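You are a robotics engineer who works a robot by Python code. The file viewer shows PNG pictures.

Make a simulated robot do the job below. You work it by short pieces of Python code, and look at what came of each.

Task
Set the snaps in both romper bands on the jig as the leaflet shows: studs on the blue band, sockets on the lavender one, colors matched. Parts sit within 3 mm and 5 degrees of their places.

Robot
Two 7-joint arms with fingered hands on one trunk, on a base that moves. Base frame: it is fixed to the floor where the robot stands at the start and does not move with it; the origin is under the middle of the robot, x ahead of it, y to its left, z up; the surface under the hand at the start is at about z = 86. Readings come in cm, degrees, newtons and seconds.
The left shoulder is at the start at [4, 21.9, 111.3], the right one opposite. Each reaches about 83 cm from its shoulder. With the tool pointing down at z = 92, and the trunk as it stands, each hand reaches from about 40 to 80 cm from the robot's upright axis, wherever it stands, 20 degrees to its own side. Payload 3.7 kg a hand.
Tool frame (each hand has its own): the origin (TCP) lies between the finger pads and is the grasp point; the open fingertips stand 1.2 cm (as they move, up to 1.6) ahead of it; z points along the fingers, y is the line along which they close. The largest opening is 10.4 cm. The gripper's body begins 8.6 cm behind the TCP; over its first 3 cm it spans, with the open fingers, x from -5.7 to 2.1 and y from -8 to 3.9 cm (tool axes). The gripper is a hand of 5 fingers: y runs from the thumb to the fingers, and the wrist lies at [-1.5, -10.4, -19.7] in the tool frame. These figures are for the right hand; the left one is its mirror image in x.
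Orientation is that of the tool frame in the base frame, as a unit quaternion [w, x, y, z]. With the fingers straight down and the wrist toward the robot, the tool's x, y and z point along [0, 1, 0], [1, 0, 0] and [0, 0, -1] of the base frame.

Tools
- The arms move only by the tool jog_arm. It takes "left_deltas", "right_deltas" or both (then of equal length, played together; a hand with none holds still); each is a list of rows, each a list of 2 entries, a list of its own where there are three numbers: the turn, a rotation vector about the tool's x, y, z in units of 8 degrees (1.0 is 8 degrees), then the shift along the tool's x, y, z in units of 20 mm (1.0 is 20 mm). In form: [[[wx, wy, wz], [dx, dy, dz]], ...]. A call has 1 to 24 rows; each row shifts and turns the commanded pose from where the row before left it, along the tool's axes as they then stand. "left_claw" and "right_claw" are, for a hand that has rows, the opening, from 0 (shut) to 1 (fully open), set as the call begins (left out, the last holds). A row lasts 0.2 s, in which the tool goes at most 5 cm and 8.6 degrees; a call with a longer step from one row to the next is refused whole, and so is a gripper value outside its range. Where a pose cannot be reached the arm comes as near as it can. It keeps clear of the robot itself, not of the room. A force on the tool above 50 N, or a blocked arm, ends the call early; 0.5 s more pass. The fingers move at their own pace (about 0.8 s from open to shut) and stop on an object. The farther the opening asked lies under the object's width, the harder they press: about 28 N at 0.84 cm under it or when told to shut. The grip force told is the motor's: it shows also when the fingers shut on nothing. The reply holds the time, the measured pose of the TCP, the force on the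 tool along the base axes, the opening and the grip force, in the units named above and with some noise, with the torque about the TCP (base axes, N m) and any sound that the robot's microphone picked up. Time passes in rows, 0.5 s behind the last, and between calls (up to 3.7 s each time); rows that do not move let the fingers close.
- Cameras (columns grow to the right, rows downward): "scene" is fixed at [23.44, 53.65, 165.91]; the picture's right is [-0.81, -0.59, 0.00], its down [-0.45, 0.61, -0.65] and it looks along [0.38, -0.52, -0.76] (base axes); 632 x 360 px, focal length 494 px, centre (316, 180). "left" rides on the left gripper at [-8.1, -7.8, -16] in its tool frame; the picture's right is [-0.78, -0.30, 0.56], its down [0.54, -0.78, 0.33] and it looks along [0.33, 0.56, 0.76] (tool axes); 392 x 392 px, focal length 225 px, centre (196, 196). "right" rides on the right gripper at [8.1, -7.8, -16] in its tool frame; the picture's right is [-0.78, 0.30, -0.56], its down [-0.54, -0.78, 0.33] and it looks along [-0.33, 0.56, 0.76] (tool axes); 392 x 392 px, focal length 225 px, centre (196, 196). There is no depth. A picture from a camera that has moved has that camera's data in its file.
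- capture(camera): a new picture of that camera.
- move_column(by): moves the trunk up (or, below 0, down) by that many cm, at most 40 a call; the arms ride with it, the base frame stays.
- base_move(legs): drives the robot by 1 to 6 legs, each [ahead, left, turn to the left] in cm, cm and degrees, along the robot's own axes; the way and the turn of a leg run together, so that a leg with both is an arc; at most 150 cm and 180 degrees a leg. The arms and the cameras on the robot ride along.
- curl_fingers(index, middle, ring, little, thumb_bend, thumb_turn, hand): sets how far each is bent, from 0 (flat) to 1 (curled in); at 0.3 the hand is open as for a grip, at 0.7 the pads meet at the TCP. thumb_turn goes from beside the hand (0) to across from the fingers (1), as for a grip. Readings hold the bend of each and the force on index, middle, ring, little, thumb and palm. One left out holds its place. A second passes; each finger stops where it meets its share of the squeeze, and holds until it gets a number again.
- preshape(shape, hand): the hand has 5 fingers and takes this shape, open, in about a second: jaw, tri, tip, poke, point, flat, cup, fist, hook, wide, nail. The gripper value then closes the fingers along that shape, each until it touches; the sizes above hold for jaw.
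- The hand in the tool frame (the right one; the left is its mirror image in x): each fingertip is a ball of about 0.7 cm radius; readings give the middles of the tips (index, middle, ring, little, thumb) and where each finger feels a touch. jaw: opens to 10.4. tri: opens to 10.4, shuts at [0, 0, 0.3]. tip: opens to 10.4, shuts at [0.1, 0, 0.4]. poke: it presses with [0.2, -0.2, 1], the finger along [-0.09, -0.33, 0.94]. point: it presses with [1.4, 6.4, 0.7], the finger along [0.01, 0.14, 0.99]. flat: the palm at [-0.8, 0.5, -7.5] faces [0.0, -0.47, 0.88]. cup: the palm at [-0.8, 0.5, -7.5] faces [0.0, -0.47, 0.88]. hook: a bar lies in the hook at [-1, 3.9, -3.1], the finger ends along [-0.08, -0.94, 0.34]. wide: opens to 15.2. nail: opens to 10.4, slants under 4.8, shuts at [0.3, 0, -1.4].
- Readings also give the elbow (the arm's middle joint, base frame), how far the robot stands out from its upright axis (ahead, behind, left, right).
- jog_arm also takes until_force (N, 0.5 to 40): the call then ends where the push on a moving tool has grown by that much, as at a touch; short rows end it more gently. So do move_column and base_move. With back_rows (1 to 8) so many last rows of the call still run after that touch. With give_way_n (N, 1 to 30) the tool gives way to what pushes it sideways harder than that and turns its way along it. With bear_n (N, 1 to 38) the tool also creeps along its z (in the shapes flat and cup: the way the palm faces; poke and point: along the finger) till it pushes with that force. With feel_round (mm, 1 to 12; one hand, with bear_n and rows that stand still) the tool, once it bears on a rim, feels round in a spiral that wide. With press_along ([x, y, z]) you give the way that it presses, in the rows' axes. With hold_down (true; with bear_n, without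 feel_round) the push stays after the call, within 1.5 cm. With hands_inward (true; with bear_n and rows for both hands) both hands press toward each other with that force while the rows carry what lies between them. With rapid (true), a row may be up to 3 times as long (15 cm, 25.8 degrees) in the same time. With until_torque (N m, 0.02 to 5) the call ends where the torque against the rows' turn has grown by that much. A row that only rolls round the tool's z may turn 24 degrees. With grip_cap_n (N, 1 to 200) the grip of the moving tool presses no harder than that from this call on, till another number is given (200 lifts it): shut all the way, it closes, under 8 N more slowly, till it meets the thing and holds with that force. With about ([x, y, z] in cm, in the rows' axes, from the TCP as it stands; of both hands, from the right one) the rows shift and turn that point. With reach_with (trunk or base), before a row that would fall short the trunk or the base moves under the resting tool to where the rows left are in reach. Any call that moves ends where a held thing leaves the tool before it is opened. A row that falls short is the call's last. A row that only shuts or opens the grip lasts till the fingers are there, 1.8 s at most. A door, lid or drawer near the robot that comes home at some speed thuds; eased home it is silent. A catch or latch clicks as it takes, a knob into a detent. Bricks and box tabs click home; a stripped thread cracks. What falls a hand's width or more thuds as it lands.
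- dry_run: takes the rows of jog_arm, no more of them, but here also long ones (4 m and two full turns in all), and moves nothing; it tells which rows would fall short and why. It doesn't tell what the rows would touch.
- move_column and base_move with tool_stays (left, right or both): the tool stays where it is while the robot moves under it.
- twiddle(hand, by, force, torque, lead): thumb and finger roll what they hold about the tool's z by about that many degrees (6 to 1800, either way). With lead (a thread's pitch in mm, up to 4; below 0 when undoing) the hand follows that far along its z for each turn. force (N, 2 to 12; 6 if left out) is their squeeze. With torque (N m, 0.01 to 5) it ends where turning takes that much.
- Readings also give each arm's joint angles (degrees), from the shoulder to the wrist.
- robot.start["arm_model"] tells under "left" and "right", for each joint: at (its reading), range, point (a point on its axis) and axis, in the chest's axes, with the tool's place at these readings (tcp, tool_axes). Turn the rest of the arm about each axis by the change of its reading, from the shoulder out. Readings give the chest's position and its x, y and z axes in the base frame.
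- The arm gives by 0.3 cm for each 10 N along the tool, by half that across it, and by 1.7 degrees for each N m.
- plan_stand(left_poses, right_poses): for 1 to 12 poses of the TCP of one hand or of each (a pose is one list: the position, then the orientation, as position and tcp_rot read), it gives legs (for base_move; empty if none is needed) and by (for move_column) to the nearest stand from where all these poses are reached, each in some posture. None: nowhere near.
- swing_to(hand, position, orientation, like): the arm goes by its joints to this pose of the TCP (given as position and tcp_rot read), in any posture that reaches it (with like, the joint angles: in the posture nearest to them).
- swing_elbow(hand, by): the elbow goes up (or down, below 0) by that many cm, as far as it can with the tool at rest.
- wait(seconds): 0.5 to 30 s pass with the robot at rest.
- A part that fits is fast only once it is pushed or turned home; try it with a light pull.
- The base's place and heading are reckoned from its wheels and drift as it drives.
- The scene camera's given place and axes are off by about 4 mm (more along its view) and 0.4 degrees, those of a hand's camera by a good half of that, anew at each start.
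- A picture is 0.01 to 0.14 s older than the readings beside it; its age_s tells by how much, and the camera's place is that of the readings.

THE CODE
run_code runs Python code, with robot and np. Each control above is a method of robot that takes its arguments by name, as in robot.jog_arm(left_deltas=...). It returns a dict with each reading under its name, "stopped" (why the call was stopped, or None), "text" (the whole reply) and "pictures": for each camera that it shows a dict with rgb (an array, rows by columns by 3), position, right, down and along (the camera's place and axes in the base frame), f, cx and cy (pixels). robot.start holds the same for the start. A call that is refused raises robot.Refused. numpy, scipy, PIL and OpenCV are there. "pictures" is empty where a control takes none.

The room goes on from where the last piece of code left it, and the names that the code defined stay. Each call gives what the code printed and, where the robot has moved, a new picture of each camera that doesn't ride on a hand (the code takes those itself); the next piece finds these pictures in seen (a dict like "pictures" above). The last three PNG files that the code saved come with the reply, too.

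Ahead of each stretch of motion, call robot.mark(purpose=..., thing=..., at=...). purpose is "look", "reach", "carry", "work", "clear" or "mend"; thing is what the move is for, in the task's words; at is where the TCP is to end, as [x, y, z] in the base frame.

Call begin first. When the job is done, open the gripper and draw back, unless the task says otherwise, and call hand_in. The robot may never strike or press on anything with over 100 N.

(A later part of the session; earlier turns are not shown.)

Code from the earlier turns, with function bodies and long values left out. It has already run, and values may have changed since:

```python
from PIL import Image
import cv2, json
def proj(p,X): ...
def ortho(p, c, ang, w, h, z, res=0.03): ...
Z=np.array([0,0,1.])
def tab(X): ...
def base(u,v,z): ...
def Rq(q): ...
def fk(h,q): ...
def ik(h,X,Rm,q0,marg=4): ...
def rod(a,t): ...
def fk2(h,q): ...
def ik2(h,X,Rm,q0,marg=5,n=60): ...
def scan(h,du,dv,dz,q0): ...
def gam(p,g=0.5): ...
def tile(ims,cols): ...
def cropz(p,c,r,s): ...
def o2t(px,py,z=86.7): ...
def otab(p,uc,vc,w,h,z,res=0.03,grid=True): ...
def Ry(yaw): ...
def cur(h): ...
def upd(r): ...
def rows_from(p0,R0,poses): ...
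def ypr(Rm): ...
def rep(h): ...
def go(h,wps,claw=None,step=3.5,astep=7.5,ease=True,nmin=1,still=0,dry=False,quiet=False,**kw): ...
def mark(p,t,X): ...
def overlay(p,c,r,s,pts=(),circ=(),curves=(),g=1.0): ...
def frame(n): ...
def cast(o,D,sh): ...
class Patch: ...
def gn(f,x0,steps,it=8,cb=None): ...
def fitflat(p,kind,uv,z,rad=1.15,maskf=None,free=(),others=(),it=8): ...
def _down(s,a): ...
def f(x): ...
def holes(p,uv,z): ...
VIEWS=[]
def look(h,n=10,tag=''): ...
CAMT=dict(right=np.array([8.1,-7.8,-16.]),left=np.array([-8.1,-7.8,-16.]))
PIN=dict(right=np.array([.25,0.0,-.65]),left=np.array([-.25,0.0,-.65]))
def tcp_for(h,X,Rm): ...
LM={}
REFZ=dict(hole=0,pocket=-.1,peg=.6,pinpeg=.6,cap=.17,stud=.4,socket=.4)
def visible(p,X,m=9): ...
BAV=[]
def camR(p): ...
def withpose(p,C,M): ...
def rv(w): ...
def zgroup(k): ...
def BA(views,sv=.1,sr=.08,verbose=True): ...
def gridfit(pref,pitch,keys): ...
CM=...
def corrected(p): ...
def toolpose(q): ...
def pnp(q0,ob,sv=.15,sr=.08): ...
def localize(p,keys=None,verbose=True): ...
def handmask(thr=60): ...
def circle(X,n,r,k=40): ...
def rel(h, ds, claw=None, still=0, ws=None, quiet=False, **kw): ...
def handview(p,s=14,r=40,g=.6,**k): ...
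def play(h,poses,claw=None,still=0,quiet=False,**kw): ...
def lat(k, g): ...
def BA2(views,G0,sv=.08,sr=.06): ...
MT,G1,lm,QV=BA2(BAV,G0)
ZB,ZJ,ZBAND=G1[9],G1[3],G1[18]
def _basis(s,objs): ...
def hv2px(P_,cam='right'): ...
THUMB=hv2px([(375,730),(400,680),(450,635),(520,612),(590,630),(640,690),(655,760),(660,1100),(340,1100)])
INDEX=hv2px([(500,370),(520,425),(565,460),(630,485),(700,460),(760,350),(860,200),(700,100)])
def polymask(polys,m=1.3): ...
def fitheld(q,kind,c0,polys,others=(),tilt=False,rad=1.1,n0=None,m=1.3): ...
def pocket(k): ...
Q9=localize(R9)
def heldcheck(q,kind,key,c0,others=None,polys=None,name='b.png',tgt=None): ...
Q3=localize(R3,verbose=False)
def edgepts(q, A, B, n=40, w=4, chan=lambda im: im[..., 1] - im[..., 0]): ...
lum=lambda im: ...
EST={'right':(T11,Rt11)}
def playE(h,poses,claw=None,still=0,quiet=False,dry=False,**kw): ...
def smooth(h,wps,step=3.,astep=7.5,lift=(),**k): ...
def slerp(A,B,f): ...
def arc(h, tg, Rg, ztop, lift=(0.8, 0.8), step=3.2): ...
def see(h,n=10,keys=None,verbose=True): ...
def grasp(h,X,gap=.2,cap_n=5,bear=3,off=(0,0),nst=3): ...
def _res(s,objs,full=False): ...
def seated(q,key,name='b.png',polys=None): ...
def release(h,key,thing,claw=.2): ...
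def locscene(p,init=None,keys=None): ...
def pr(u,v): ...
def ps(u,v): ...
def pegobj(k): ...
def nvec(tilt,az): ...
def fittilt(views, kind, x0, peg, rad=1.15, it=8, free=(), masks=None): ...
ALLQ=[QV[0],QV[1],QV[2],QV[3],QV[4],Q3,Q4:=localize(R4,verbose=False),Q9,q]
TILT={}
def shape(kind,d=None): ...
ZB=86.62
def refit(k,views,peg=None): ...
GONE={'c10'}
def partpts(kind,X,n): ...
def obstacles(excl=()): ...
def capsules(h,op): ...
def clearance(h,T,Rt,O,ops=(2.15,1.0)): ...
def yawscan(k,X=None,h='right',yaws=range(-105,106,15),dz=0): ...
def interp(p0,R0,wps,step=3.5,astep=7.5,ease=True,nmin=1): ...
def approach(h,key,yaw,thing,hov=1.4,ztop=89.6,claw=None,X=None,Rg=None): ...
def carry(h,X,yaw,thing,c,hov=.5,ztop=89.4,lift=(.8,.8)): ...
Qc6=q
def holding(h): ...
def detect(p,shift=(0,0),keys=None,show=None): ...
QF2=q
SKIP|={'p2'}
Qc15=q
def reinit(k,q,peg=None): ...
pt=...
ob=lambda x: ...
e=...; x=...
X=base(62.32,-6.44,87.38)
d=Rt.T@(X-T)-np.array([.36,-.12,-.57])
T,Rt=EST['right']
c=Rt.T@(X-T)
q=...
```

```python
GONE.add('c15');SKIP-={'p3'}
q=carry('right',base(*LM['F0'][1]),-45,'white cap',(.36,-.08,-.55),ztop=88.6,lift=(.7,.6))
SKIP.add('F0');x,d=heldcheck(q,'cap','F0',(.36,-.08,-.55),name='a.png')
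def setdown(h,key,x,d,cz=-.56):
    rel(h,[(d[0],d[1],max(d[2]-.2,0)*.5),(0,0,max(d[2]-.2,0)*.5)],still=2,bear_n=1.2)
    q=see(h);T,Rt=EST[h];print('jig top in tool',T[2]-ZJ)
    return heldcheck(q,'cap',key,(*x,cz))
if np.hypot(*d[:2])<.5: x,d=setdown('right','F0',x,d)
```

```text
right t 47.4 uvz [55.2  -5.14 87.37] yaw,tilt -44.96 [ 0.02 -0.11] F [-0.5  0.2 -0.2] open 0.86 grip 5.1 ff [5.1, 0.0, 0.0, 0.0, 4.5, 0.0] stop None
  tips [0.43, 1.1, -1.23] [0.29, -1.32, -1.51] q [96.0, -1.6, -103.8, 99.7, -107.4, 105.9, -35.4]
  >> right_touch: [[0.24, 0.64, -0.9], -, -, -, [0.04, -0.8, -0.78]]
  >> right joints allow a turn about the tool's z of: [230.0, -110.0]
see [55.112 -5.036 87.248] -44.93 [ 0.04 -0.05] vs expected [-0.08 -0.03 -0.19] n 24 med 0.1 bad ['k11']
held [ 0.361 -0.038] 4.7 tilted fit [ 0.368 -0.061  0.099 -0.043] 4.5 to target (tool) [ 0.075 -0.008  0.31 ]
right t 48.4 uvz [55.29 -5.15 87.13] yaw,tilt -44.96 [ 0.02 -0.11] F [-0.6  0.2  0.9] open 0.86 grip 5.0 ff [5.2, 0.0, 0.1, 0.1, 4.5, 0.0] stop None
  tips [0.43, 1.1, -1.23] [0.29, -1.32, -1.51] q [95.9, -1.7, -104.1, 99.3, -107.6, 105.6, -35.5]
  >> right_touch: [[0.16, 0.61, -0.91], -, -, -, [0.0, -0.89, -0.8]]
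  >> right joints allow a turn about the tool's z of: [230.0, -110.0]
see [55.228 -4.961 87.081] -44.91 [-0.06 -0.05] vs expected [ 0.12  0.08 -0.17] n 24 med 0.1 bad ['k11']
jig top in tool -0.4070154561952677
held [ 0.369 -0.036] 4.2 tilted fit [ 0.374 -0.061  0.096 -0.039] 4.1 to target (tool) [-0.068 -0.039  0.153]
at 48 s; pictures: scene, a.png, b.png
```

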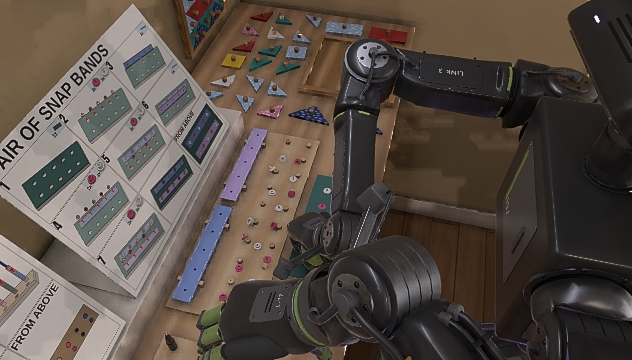

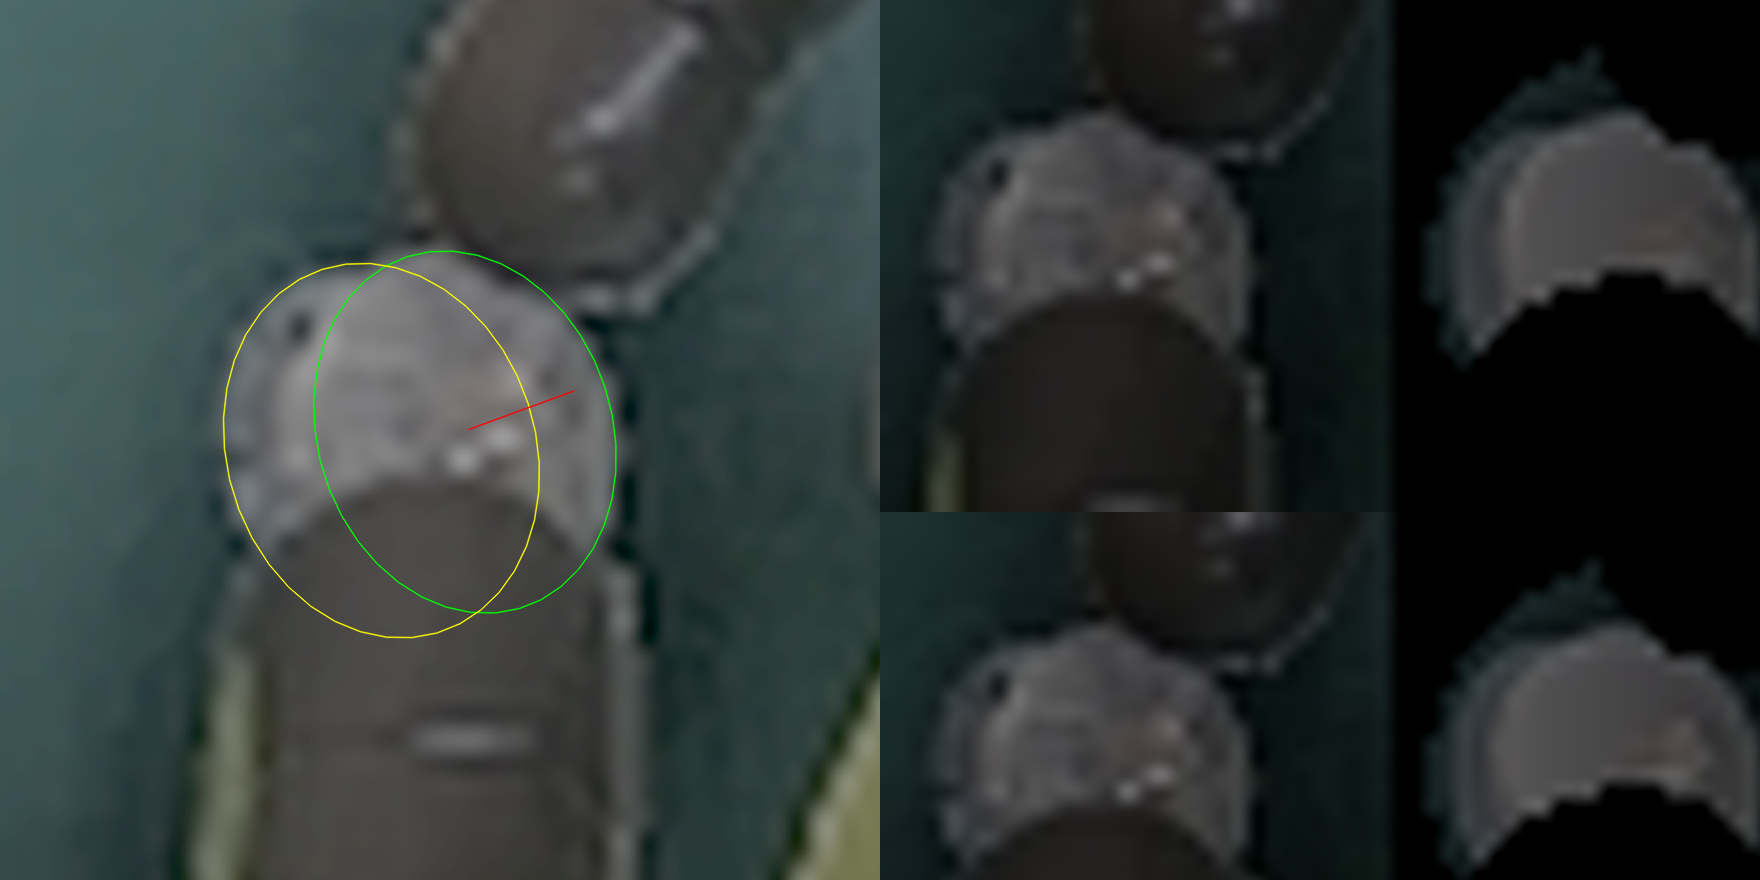

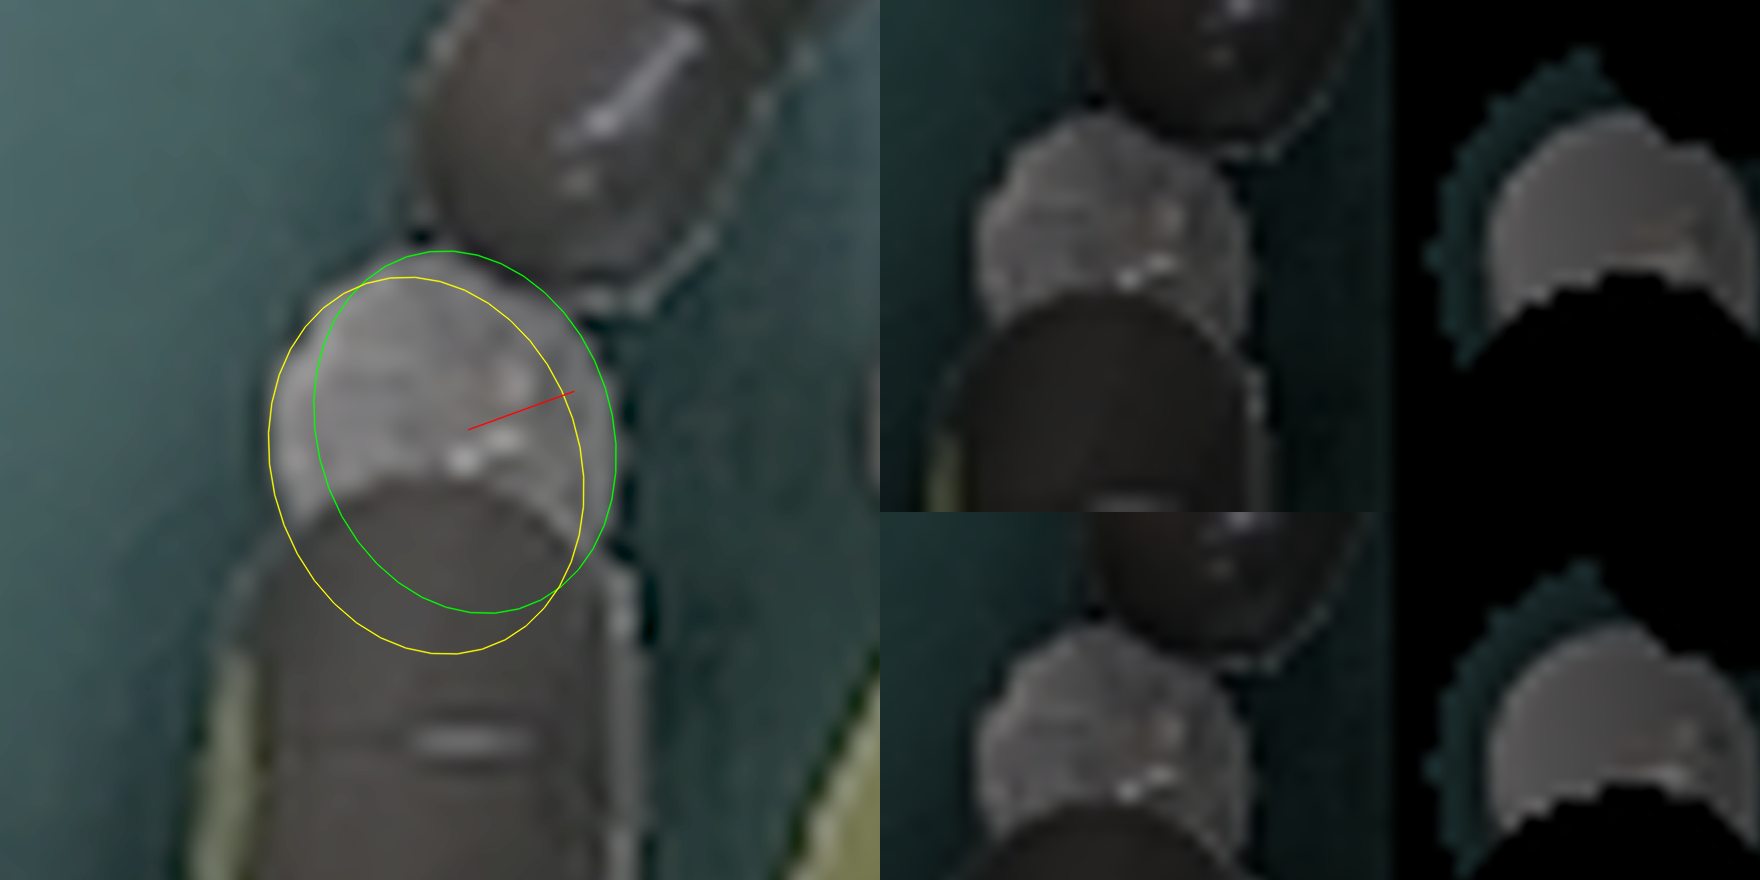

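```python
def trim(h,key,x,d,cz=-.56,dz=0):
    rel(h,[(d[0],d[1],dz)],still=2,bear_n=1.2)
    q=see(h);T,Rt=EST[h];print('jig top in tool',T[2]-ZJ)
    return heldcheck(q,'cap',key,(*x,cz),name='a.png')
x,d=trim('right','F0',x,d*[.85,1,1],dz=.02)
if np.hypot(*d[:2])<.04: q=release('right','F0','white cap')
```

```text
right t 49.2 uvz [55.3  -4.93 87.24] yaw,tilt -44.96 [ 0.14 -0.09] F [-0.3 -0.4  1.2] open 0.87 grip 5.3 ff [6.9, 0.1, 0.0, 0.0, 5.1, 0.0] stop None
  tips [0.43, 1.1, -1.23] [0.29, -1.32, -1.51] q [95.8, -1.8, -104.1, 99.3, -107.7, 105.6, -35.3]
  >> right_touch: [[0.35, 0.79, -0.9], -, -, -, [-0.03, -0.84, -0.78]]
  >> right joints allow a turn about the tool's z of: [230.0, -110.0]
see [55.161 -4.948 86.966] -44.92 [ 0.09 -0.05] vs expected [-0.07  0.01 -0.12] n 25 med 0.1 bad ['k11']
jig top in tool -0.522090318067157
held [ 0.369 -0.036] 4.3 tilted fit [ 0.372 -0.082  0.117 -0.023] 4.1 to target (tool) [-0.029  0.018  0.038]
right t 50.7 uvz [55.16 -4.97 86.94] yaw,tilt -44.96 [ 0.02 -0.11] F [-0.3 -0.4 -0.7] open 2.23 grip 0.2 ff [0.0, 0.0, 0.1, 0.0, 0.1, 0.0] stop None
  tips [0.24, 1.73, -1.45] [0.3, -1.54, -1.66] q [95.7, -1.7, -104.2, 99.6, -107.7, 105.6, -35.2]
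  >> right joints allow a turn about the tool's z of: [230.0, -110.0]
see [55.093 -5.018 86.883] -44.92 [-0.03 -0.05] vs expected [-0.07 -0.07 -0.08] n 25 med 0.14 bad ['k11']
F0 seated fit uv offset [-0.056  0.039] 5.8
at 51 s; pictures: scene, a.png, b.png
```

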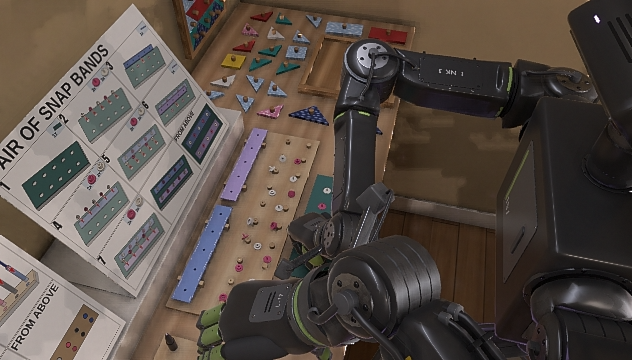

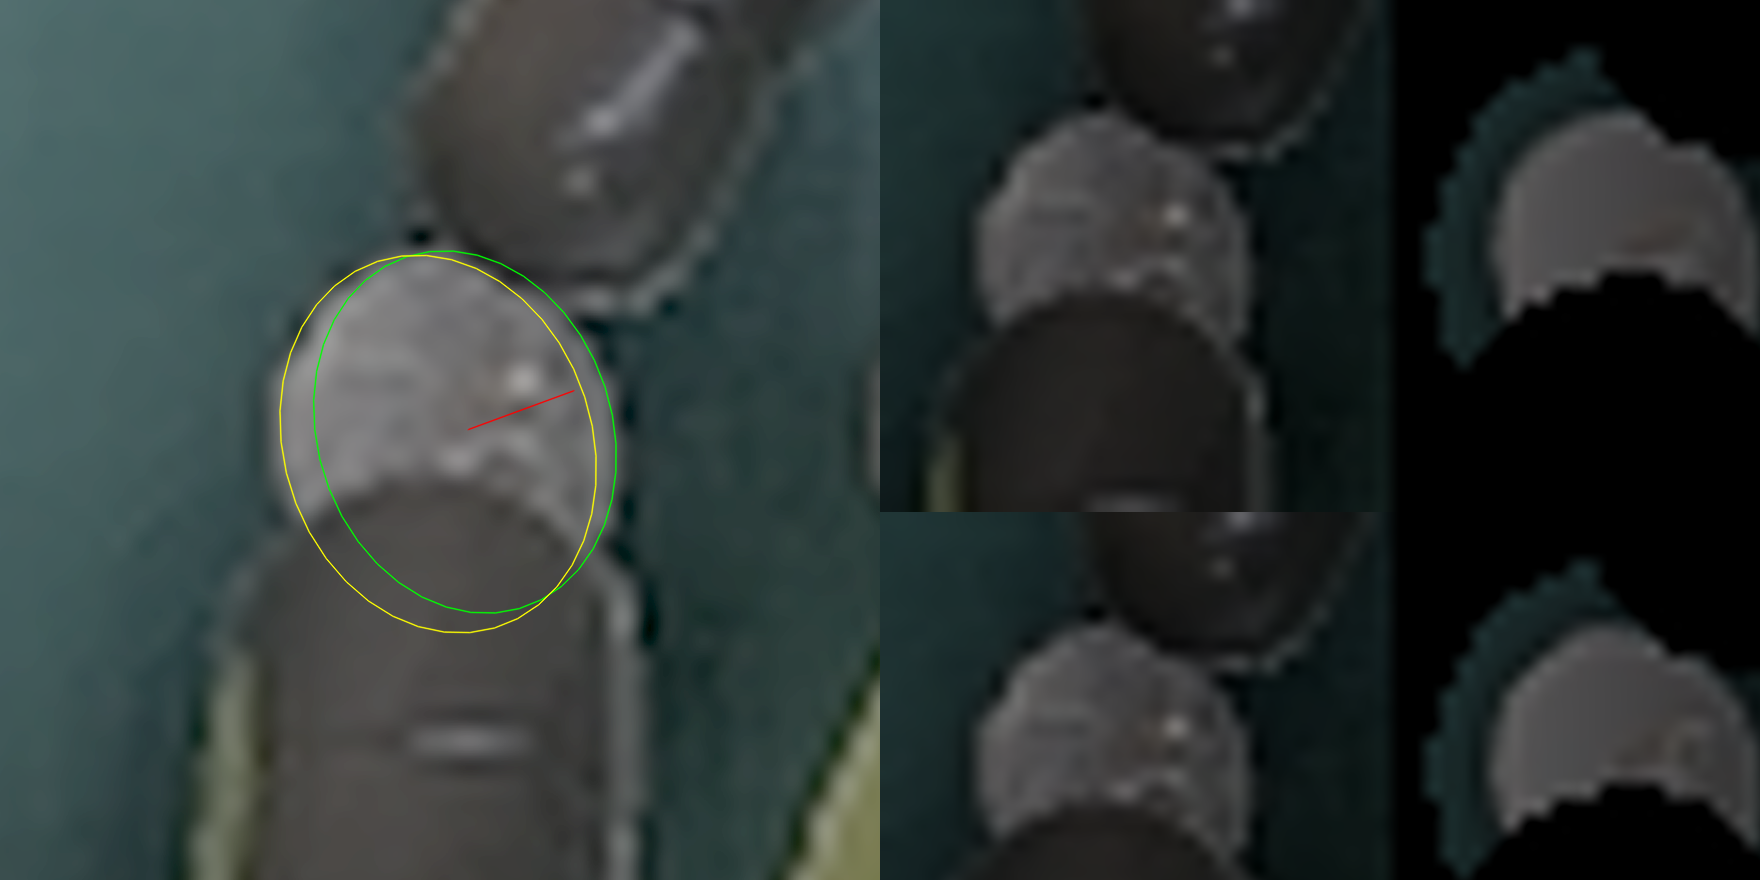

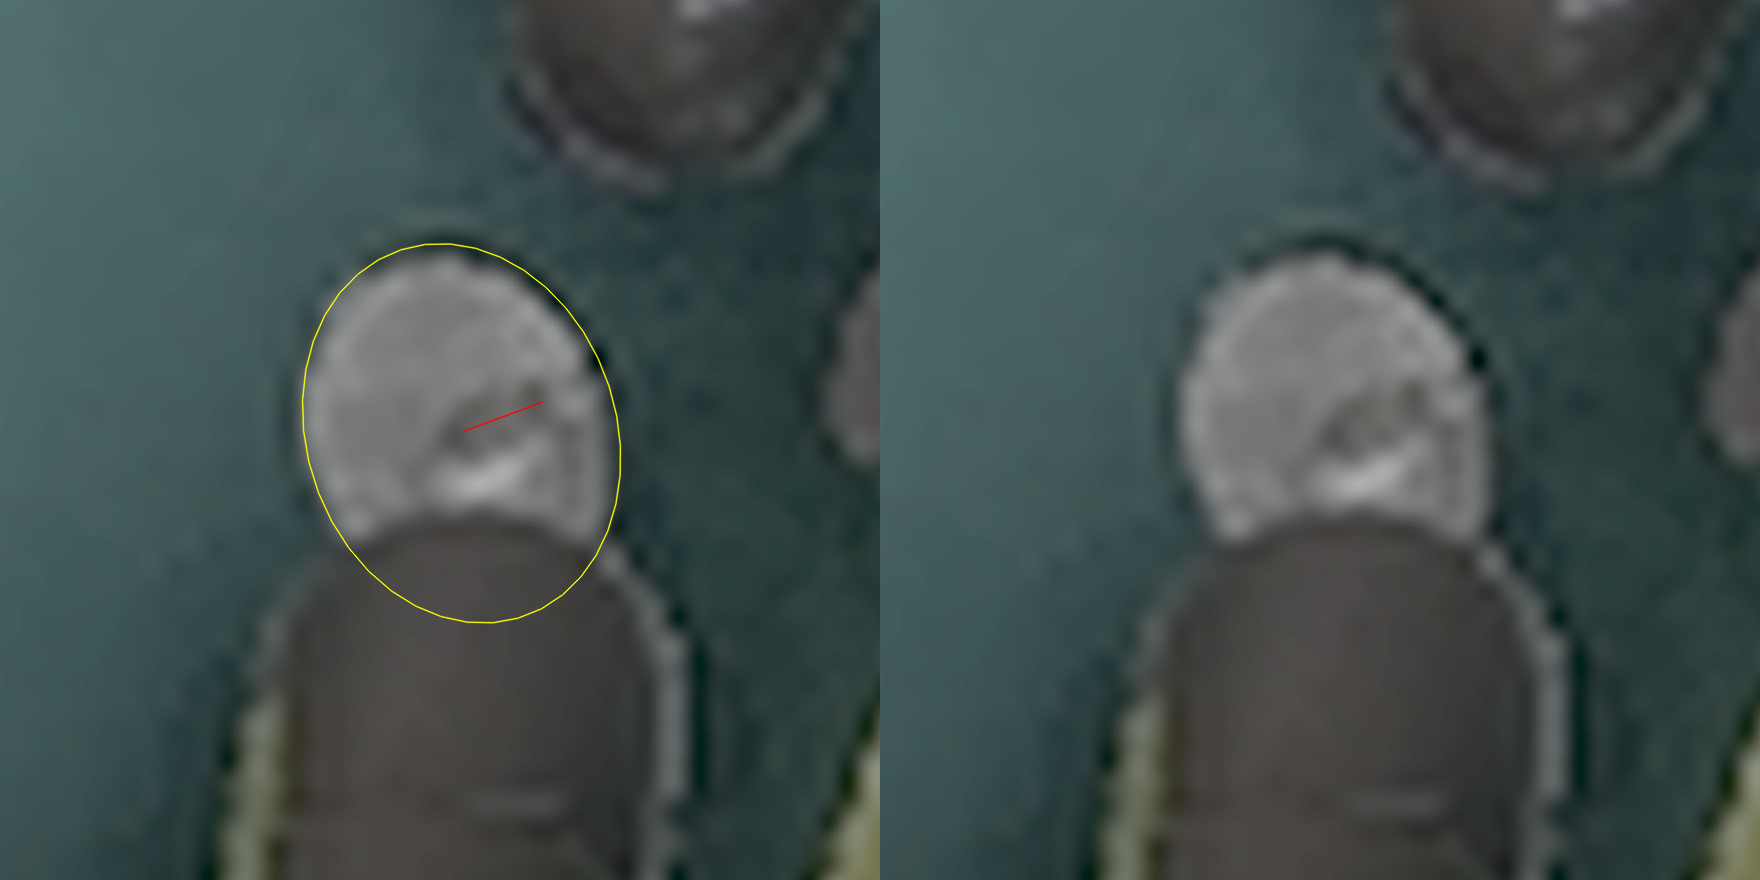

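```python
QF0=q
for k,peg in [('s3','q2'),('s12','p1'),('s14',None),('c13','p2'),('k11',None),('k1','q0')]: reinit(k,q,peg)
for k,peg in [('s3','q2'),('s12','p1'),('s14',None),('c13','p2'),('k11',None),('k1','q0')]: refit(k,[Qc15,QF0,QF2],peg)
Image.fromarray(otab(q,65,-2,22,14,ZB+.2,.014)).save('a.png')
yawscan('c13',yaws=range(25,50,3))
for k in ['s3','s12','s14','k1','k11']: yawscan(k)
```

```text
s3 [66.71 -0.52] [66.68 -0.5 ] 7.8 1
s12 [63.51  1.74] [63.6   1.69] 5.5 1
s14 [64.96 -5.71] [64.98 -5.79] 5.8 1
c13 [62.31 -3.41] [62.38 -3.53] 5.1 1
k11 [63.9   5.61] [63.84  5.63] 6.3 1
Traceback (most recent call last):
  File "code54", line 7, in reinit
    LM[k][1][:2]=X[:2]-np.array([j-o.shape[0]/2,i-o.shape[1]/2])*.04;refit(k,[q],peg)
                                                                     ~~~~~^^^^^^^^^^^
  File "code47", line 8, in refit
    x,e=gn(lambda x:np.concatenate([pt.res(ob(x)) for pt in pts]),LM[k][1][:2],[.03]*2,7,lambda x:[pt.reweight(ob(x)) for pt in pts]);print(k,LM[k][1][:2].round(2),x.round(2),round(e,1),len(pts));LM[k][1][:2]=x
        ~~^^^^^^^^^^^^^^^^^^^^^^^^^^^^^^^^^^^^^^^^^^^^^^^^^^^^^^^^^^^^^^^^^^^^^^^^^^^^^^^^^^^^^^^^^^^^^^^^^^^^^^^^^^^^^^^^^^^^^^^^^^^
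  File "code14", line 71, in gn
    r=f(x);J=np.stack([(f(x+np.eye(len(x))[k]*steps[k])-f(x-np.eye(len(x))[k]*steps[k]))/2 for k in range(len(x))],1)
  File "code47", line 8, in <lambda>
    x,e=gn(lambda x:np.concatenate([pt.res(ob(x)) for pt in pts]),LM[k][1][:2],[.03]*2,7,lambda x:[pt.reweight(ob(x)) for pt in pts]);print(k,LM[k][1][:2].round(2),x.round(2),round(e,1),len(pts));LM[k][1][:2]=x
                    ~~~~~~~~~~~~~~^^^^^^^^^^^^^^^^^^^^^^^^^^^^^^^
ValueError: need at least one array to concatenate
at 51 s; pictures: none, as the robot has not moved
```

```python
LM['k1'][1][:2]=(67.1,5.8);refit('k1',[QV[1],QV[3]],'q0')
for k,peg in [('s3','q2'),('s12','p1'),('s14',None),('c13','p2'),('k11',None)]: refit(k,[Qc15,QF0,QF2],peg)
Image.fromarray(otab(q,65,-2,22,14,ZB+.2,.014)).save('a.png')
yawscan('c13',yaws=range(25,50,3))
for k in ['s3','s12','s14','k1','k11']: yawscan(k)
```

```text
k1 [67.1  5.8] [67.15  5.85] 7.2 2
s3 [66.68 -0.5 ] [66.71 -0.52] 7.7 2
s12 [63.6   1.69] [63.6   1.69] 5.4 2
s14 [64.98 -5.79] [64.97 -5.78] 5.6 3
c13 [62.38 -3.53] [62.38 -3.51] 5.4 3
k11 [63.84  5.63] [63.84  5.63] 6.4 1
c13  25:-0.10(jig) 28:-0.01(jig) 31:0.06(jig) 34:0.16(jig) 37:0.21 40:0.15(p2) 43:0.08(p2) 46:0.02(p2) 49:-0.05(p2)
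s3   -105:-0.57(q1) -90:-0.61(q2) -75:-0.60(q2) -60:-0.58(q2) -45:-0.48(q2) -30:-0.12(q2) -15:0.20(q2) 0:0.25 15:-0.14(p2) 30:0.13(p2) 45:0.15(q2) 60:-0.15(q2) 75:-0.47(q2) 90:-0.70(q2) 105:-0.66(q2)
s12  -105:-0.11(p2) -90:-0.15(k11) -75:-0.30(p1) -60:-0.62(p1) -45:-0.66(p1) -30:-0.68(p1) -15:-0.68(p1) 0:-0.41(p1) 15:-0.28(q1) 30:0.10(q1) 45:0.40 60:-0.24(p2) 75:-0.30(p2) 90:0.02(k11) 105:-0.17(p1)
s14  -105:0.17(q2) -90:0.93 -75:0.39 -60:-0.12(p2) -45:-0.50(c13) -30:-0.64(q3) -15:-0.63(q3) 0:-0.52(q3) 15:-0.59(p3) 30:-0.38(p3) 45:0.18(p3) 60:-0.05(k16) 75:0.16(k16) 90:0.79 105:0.47
k1   -105:-0.61(q0) -90:-0.66(q0) -75:-0.65(q0) -60:-0.60(q0) -45:-0.29(q0) -30:-0.03(q0) -15:-0.13(k11) 0:-0.32(k11) 15:-0.26(k11) 30:0.06(q0) 45:-0.25(q0) 60:-0.53(q0) 75:-0.59(q0) 90:-0.64(q1) 105:-0.64(q0)
k11  -105:-0.21(p1) -90:0.11(s12) -75:-0.26(p0) -60:-0.69(p0) -45:-0.70(p0) -30:-0.68(p0) -15:-0.26(p0) 0:-0.22(k1) 15:-0.18(k1) 30:-0.18(q0) 45:-0.09(p1) 60:-0.43(p1) 75:-0.32(p1) 90:-0.11(s12) 105:-0.13(p0)
at 51 s; pictures: a.png
```

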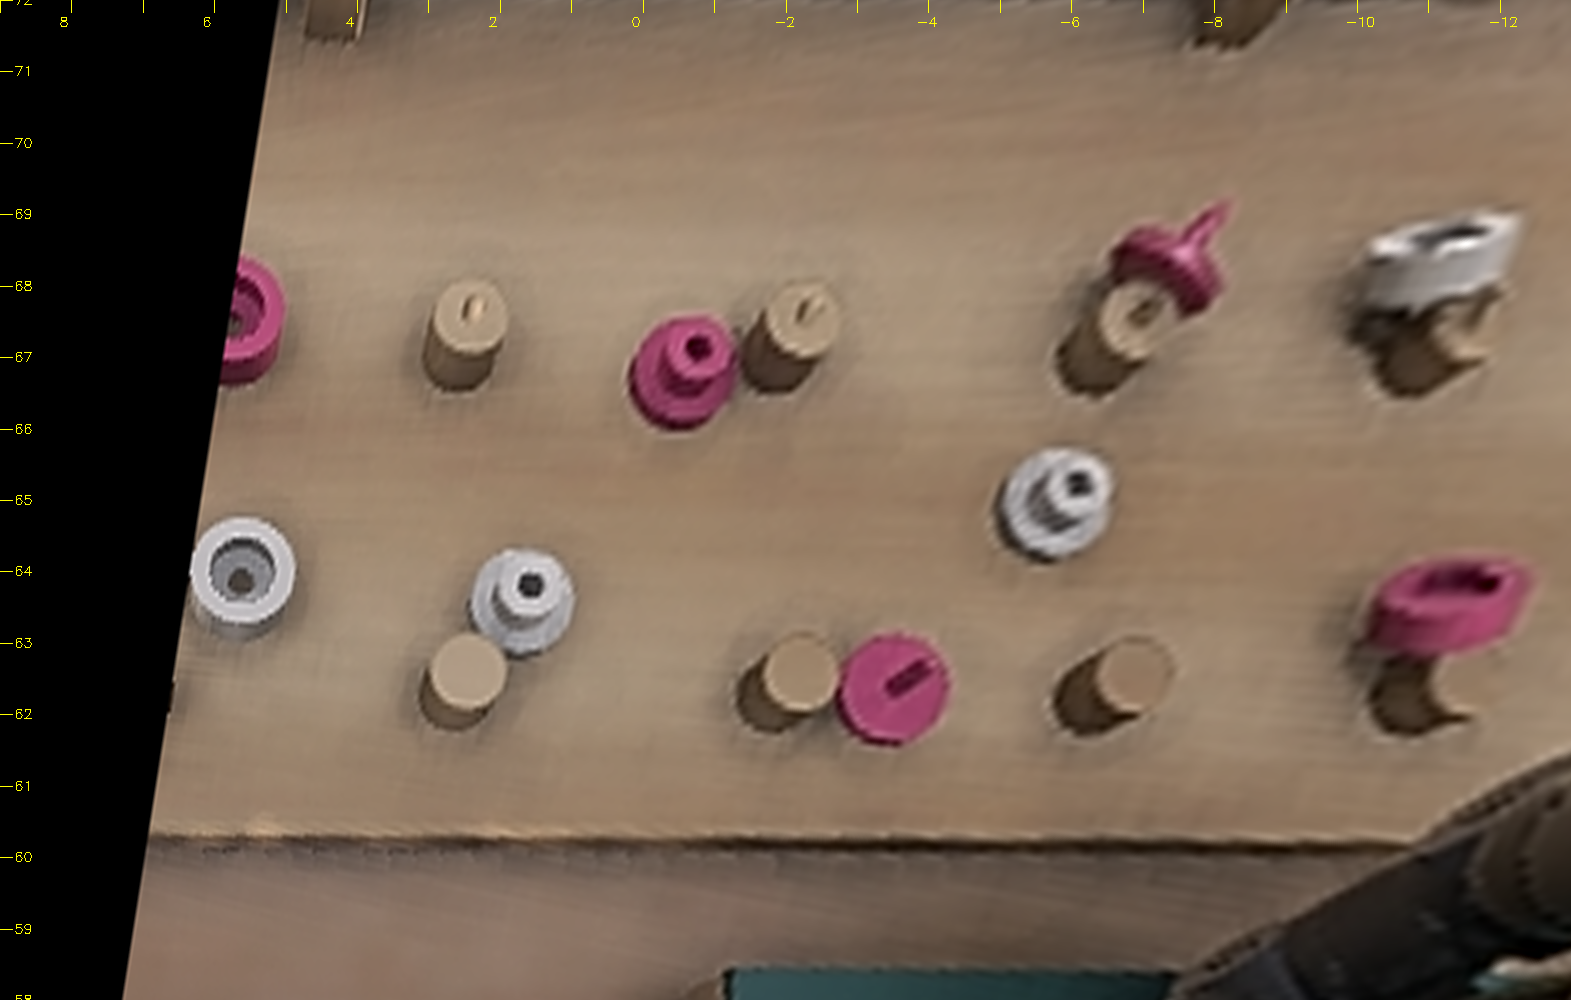

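```python
q=approach('right','c13',36,'pink cap',hov=1.4,ztop=89.0)
if q is not None:
    for k in ['F0']: seated(q,k) if visible(q,base(*LM[k][1])) else None
```

```text
right t 54.2 uvz [62.85 -3.79 87.58] yaw,tilt 36.03 [ 0.27 -0.21] F [-0.5 -0.1  0. ] open 2.12 grip 0.1 ff [0.0, 0.1, 0.1, 0.0, 0.1, 0.1] stop None
  tips [0.16, 1.83, -1.52] [0.3, -1.82, -1.6] q [99.3, 18.7, -109.8, 101.5, -118.8, 49.1, -118.1]
  >> right joints allow a turn about the tool's z of: [150.0, -20.0]
see [62.988 -3.815 87.359] 35.99 [ 0.24 -0.26] vs expected [ 0.28 -0.06 -0.09] n 14 med 0.27 bad ['F1', 'q0', 'p1', 'k1']
part in tool [ 0.62 -0.31  0.73]
F0 seated fit uv offset [-0.037  0.039] 3.9
at 54 s; pictures: scene, a.png, b.png
```

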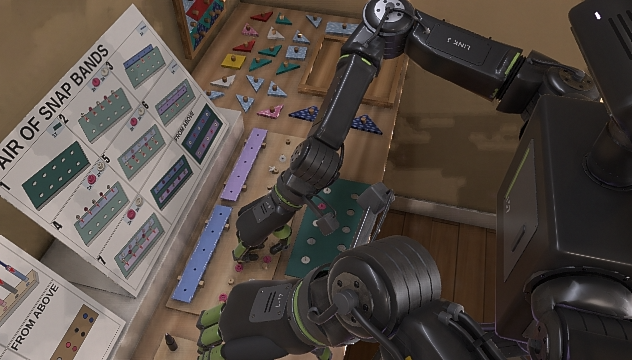

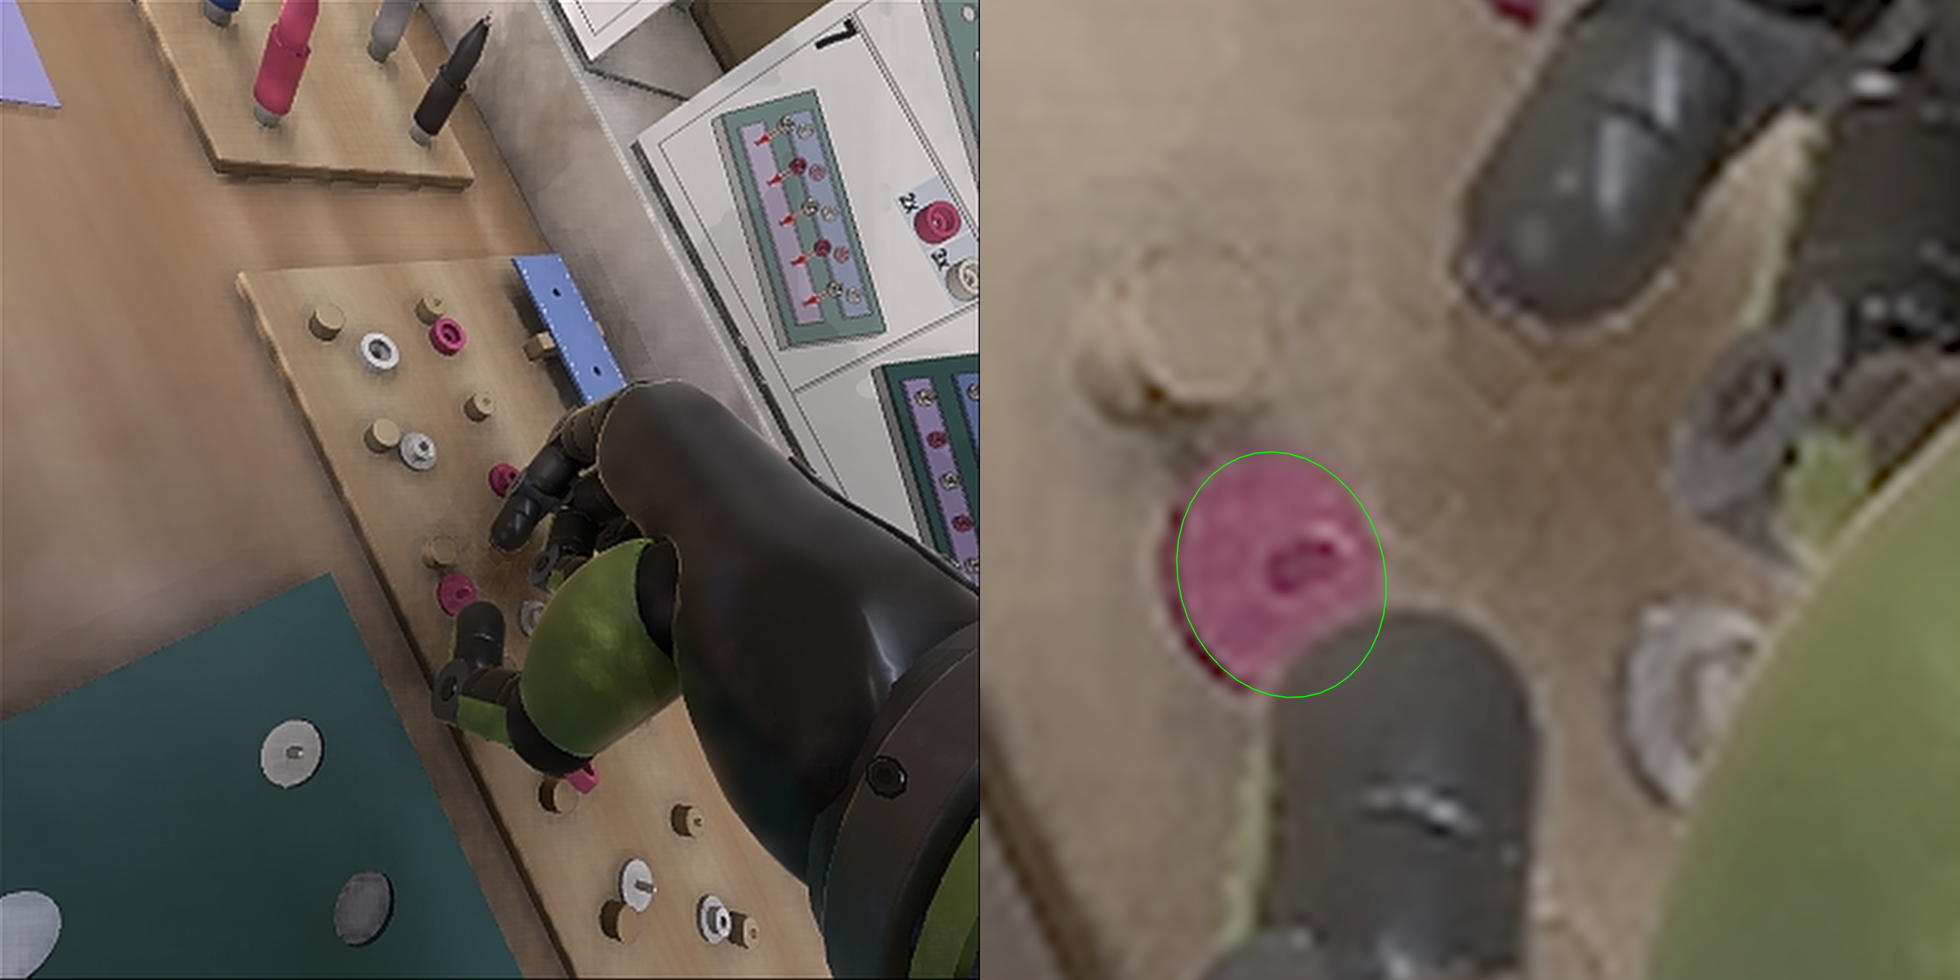

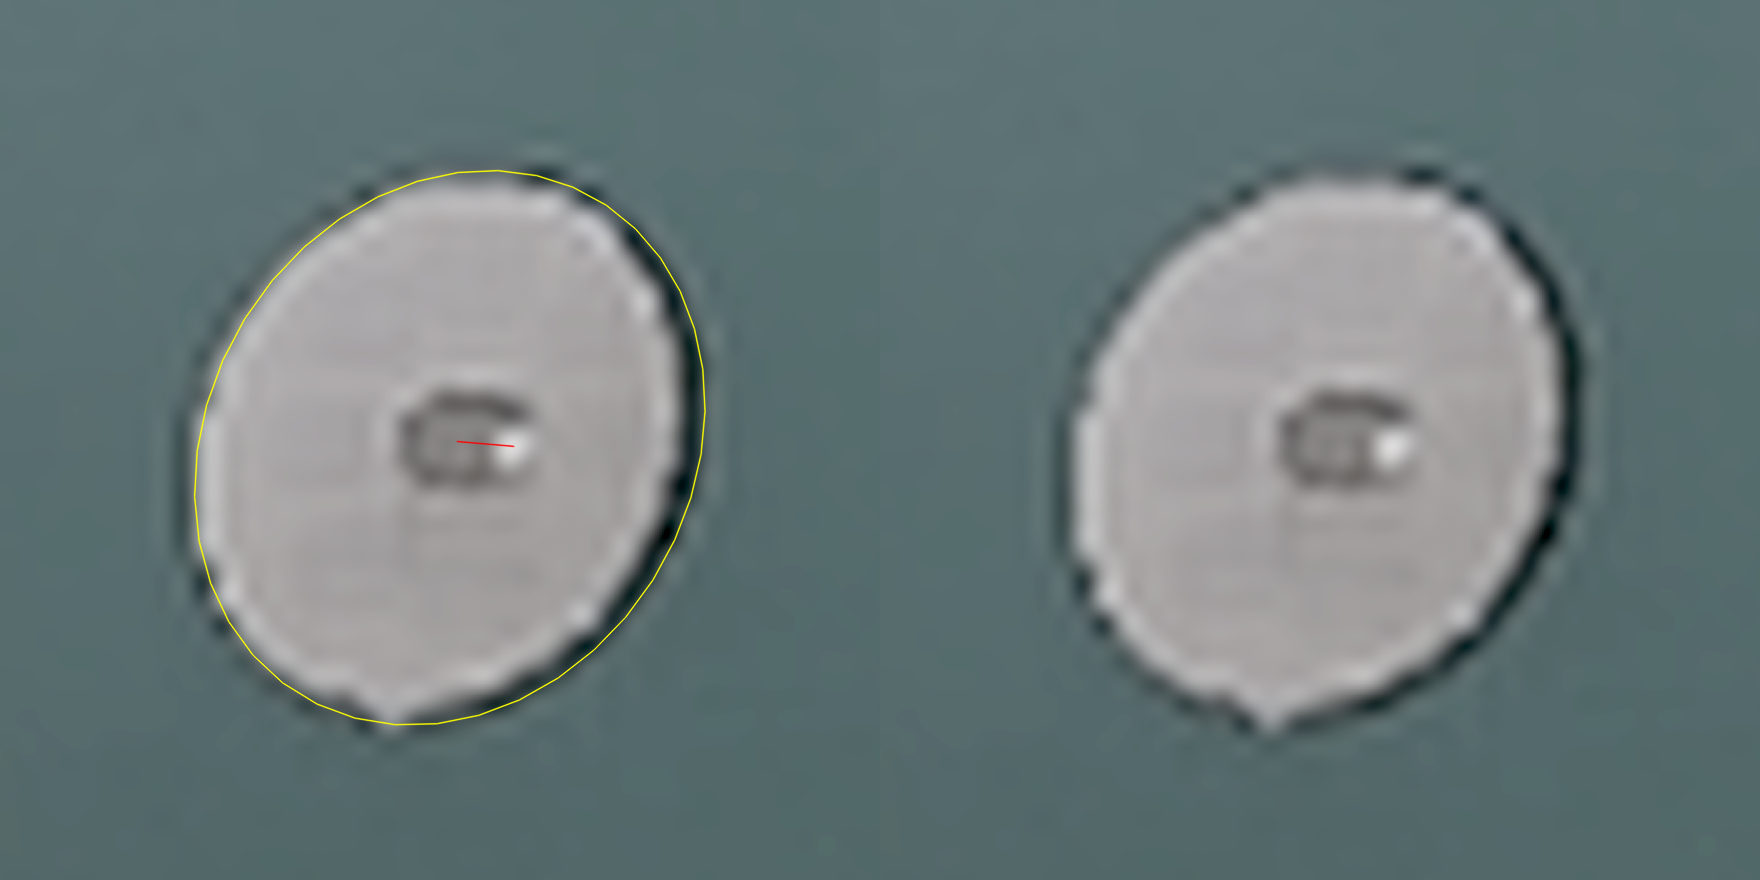

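```python
Qc13=q
def raw_of(q):
    for p in VIEWS[::-1]:
        if p['rgb'] is q['rgb']: return p
def tool2cam(h,c): 
    m=MT[h];return rv(m[3:]).T@(CM[h].T@(np.array(c)-CAMT[h])-m[:3])
def cam2tool(h,v):
    m=MT[h];return CAMT[h]+CM[h]@(m[:3]+rv(m[3:])@v)
pinc=tool2cam('right',PIN['right'])
sk=set(SKIP);gn_=set(GONE)
sel=[(QV[2],'R1'),(QV[4],'R2'),(Q3,'R3'),(Q4,'R4'),(Q9,'R9'),(Qc6,'c6'),(QF2,'F2'),(Qc15,'c15'),(QF0,'F0'),(Qc13,'c13')]
views=[BAV[0],BAV[1],BAV[3]]
for p,qq in zip(views,(QV[0],QV[1],QV[3])): p['ob']=detect(qq)
for qq,nm in sel:
    p=raw_of(qq) or BAV[2];p['nm']=nm;p['ob']=detect(qq);views.append(p)
G1[9]=ZB
MTn,G2,lm,QV2=BA2(views,G1)
for qq in QV2[-4:]: print(qq['nm'],{k:round(float(np.linalg.norm(proj(qq,base(*((np.r_[lm[k],G2[9]] if k in lm else lat(k,G2))+[0,0,REFZ[LM[k][0]]])))-v[0])),2) for k,v in qq['ob'].items()})
print(G1.round(3))
```

```text
cost 159.0002138061164 506
mount {'right': array([-0.15,  0.11, -0.05, -0.18,  0.19, -0.08]), 'left': array([ 0.16,  0.24, -0.32,  0.07, -0.05,  0.12])} [0.11 0.08 0.14 0.07 0.05 0.09 0.15 0.13 0.16 0.1  0.11 0.11]
odo [ 0.05  0.01 -0.14] [ 55.221 -13.17   -0.467  87.457   4.2     5.809  62.103 -15.481  -0.452
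  86.613   4.501   4.807  73.656 -24.628  -0.437  73.83   -2.027  -0.422
  87.997]
R0 [ 0.03 -0.    0.06] [-0.   -0.03 -0.01]
L0 [-0.03  0.   -0.02] [ 0.01 -0.    0.  ]
L1 [-0.09 -0.03  0.22] [-0.06 -0.04 -0.06]
R1 [ 0.03 -0.05  0.03] [-0.04 -0.13  0.05]
R2 [0.   0.08 0.04] [-0.   -0.01  0.01]
R3 [-0.14 -0.05  0.03] [-0.01  0.01 -0.05]
R4 [0.08 0.08 0.  ] [-0.   -0.   -0.01]
R9 [-0.02  0.03 -0.02] [ 0.02  0.03 -0.03]
c6 [ 0.01  0.   -0.09] [ 0.02 -0.    0.14]
F2 [-0.01 -0.02 -0.01] [-0.03 -0.01 -0.02]
c15 [ 0.04  0.02 -0.01] [ 0.01  0.06 -0.04]
F0 [-0.04 -0.1   0.01] [ 0.03 -0.02 -0.  ]
c13 [ 0.09 -0.02 -0.02] [ 0.04 -0.02  0.01]
F2 {'L0': 0.11, 'N0': 0.06, 'L1': 0.12, 'F1': 0.08, 'N1': 0.1, 'L2': 0.05, 'L3': 0.05, 'B3': 0.08, 'L4': 0.08, 'B4': 0.04, 'p3': 1.36, 'p5': 0.14, 'q5': 0.1, 'q6': 0.16, 'q9': 0.16, 'c17': 0.17, 's7': 0.12, 's14': 0.07}
c15 {'L0': 0.03, 'L1': 0.09, 'B1': 0.06, 'N1': 0.07, 'L2': 0.14, 'B2': 0.01, 'N2': 0.09, 'L3': 0.08, 'B3': 0.07, 'L4': 0.1, 'B4': 0.07, 'p1': 0.14, 'q1': 0.06, 'q2': 0.07, 's14': 0.1, 's12': 0.07, 's3': 2.13}
F0 {'L0': 0.06, 'L1': 0.16, 'B1': 0.05, 'L2': 0.1, 'B2': 0.07, 'L3': 0.15, 'B3': 0.05, 'L4': 0.27, 'B4': 0.06, 'p1': 0.02, 'q1': 0.04, 'q2': 0.06, 'p3': 0.14, 'q5': 0.14, 'q6': 0.2, 'p9': 0.23, 'q9': 0.23, 'c17': 0.28, 's7': 0.16, 's20': 0.1, 's14': 0.13, 's12': 0.21, 's3': 0.17, 'k11': 0.07}
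c13 {'B0': 0.14, 'F1': 0.02, 'p0': 0.09, 'q0': 0.11, 'p1': 0.12, 'q1': 0.06, 'p5': 0.18, 'q5': 0.15, 'q6': 0.11, 'c17': 0.18, 's7': 0.21, 's12': 0.15, 'k1': 0.17, 'k11': 0.1}
[ 55.314 -13.092  -0.497  87.488   4.199   5.805  62.204 -15.414  -0.511
  86.62    4.5     4.815  73.75  -24.566  -0.452  73.95   -1.977  -0.434
  88.022]
at 54 s; pictures: none, as the robot has not moved
```

```python
sh=np.array([G2[6]-G1[6],G2[7]-G1[7],0]);MT.update(MTn);G1=G2;ZB,ZJ,ZBAND=G1[9],G1[3],G1[18]
for k in LM:
    if k[0] in 'FNpqLB': LM[k][1]=lat(k,G1)
    elif k in lm: LM[k][1]=np.r_[lm[k],ZB]
    else: LM[k][1]=np.r_[(LM[k][1]+sh)[:2],ZB]
for k in TILT: TILT[k][1][:2]+=sh[:2]
VW={qq['nm']:qq for qq in QV2}
PIN['right']=cam2tool('right',pinc);print(PIN['right'])
refit('c13',[VW['F2'],VW['c15'],VW['F0']],'p2')
EST['right']=toolpose(VW['c13']);T,Rt=EST['right'];print(tab(T),Rt.T@(base(*LM['c13'][1])-T))
```

```text
[ 0.29208646 -0.15823924 -0.5242749 ]
c13 [62.27 -3.57] [62.27 -3.57] 5.3 3
[62.86042178 -3.77424059 87.39331427] [ 0.51784297 -0.36058115  0.77736281]
at 54 s; pictures: none, as the robot has not moved
```

```python
PIN['right']=np.array([.27,-.14,-.5]);PIN['left']=np.array([-.27,-.14,-.5])
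def capsules(h,op):
    sx=1 if h=='right' else -1;y=op/2+.75;o=np.array([-.11,-.04,.045])
    C=[((.42,-y-.1,-1.38),(.3,-y-2.35,-1.97),.78),((.38,y-.05,-1.25),(.3,y+1.8,-2.1),.66),((.3,y+1.8,-2.1),(.3,y+3.6,-3.8),.72),((.3,-y-2.35,-1.97),(-.2,-y-2.6,-4.5),.8)]
    return [((np.array(a)+o)*[sx,1,1],(np.array(b)+o)*[sx,1,1],r) for a,b,r in C]
def land(h,X,bear=3,off=(0,0),nst=3):
    T,Rt=EST[h];d=Rt.T@(X-T)-PIN[h]+np.r_[off,0];dz=d[2]-.35
    rel(h,[(d[0],d[1],dz*.4),(0,0,dz*.6)],still=nst,bear_n=bear);EST[h]=(T+Rt@d,Rt)
    q=see(h);T,Rt=EST[h];c=Rt.T@(X-T);print('part in tool',c.round(2));Image.fromarray(handview(q)).save('a.png');return q,c
def shut(h,cap_n=5,bear=3):
    rel(h,[],still=5,claw=0,grip_cap_n=cap_n,**({'bear_n':bear} if bear else {}))
    return see(h)
q,c=land('right',base(*LM['c13'][1]))
```

```text
right t 55.5 uvz [62.55 -3.73 86.08] yaw,tilt 35.89 [ 0.34 -0.12] F [ 0.9 -0.8  2.2] open 2.14 grip 0.0 ff [2.5, 0.0, 0.0, 0.1, 0.0, 0.0] stop None
  tips [0.3, 1.8, -1.4] [0.3, -1.82, -1.6] q [97.6, 18.3, -110.5, 101.6, -121.6, 48.8, -116.3]
  >> right_touch: [[0.57, 1.38, -0.68], -, -, -, -]
  >> right joints allow a turn about the tool's z of: [150.0, -30.0]
see [62.57  -3.673 86.001] 35.84 [ 0.23 -0.18] vs expected [ 0.03  0.04 -0.11] n 14 med 0.17 bad []
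part in tool [ 0.26 -0.18 -0.61]
at 55 s; pictures: scene, a.png
```

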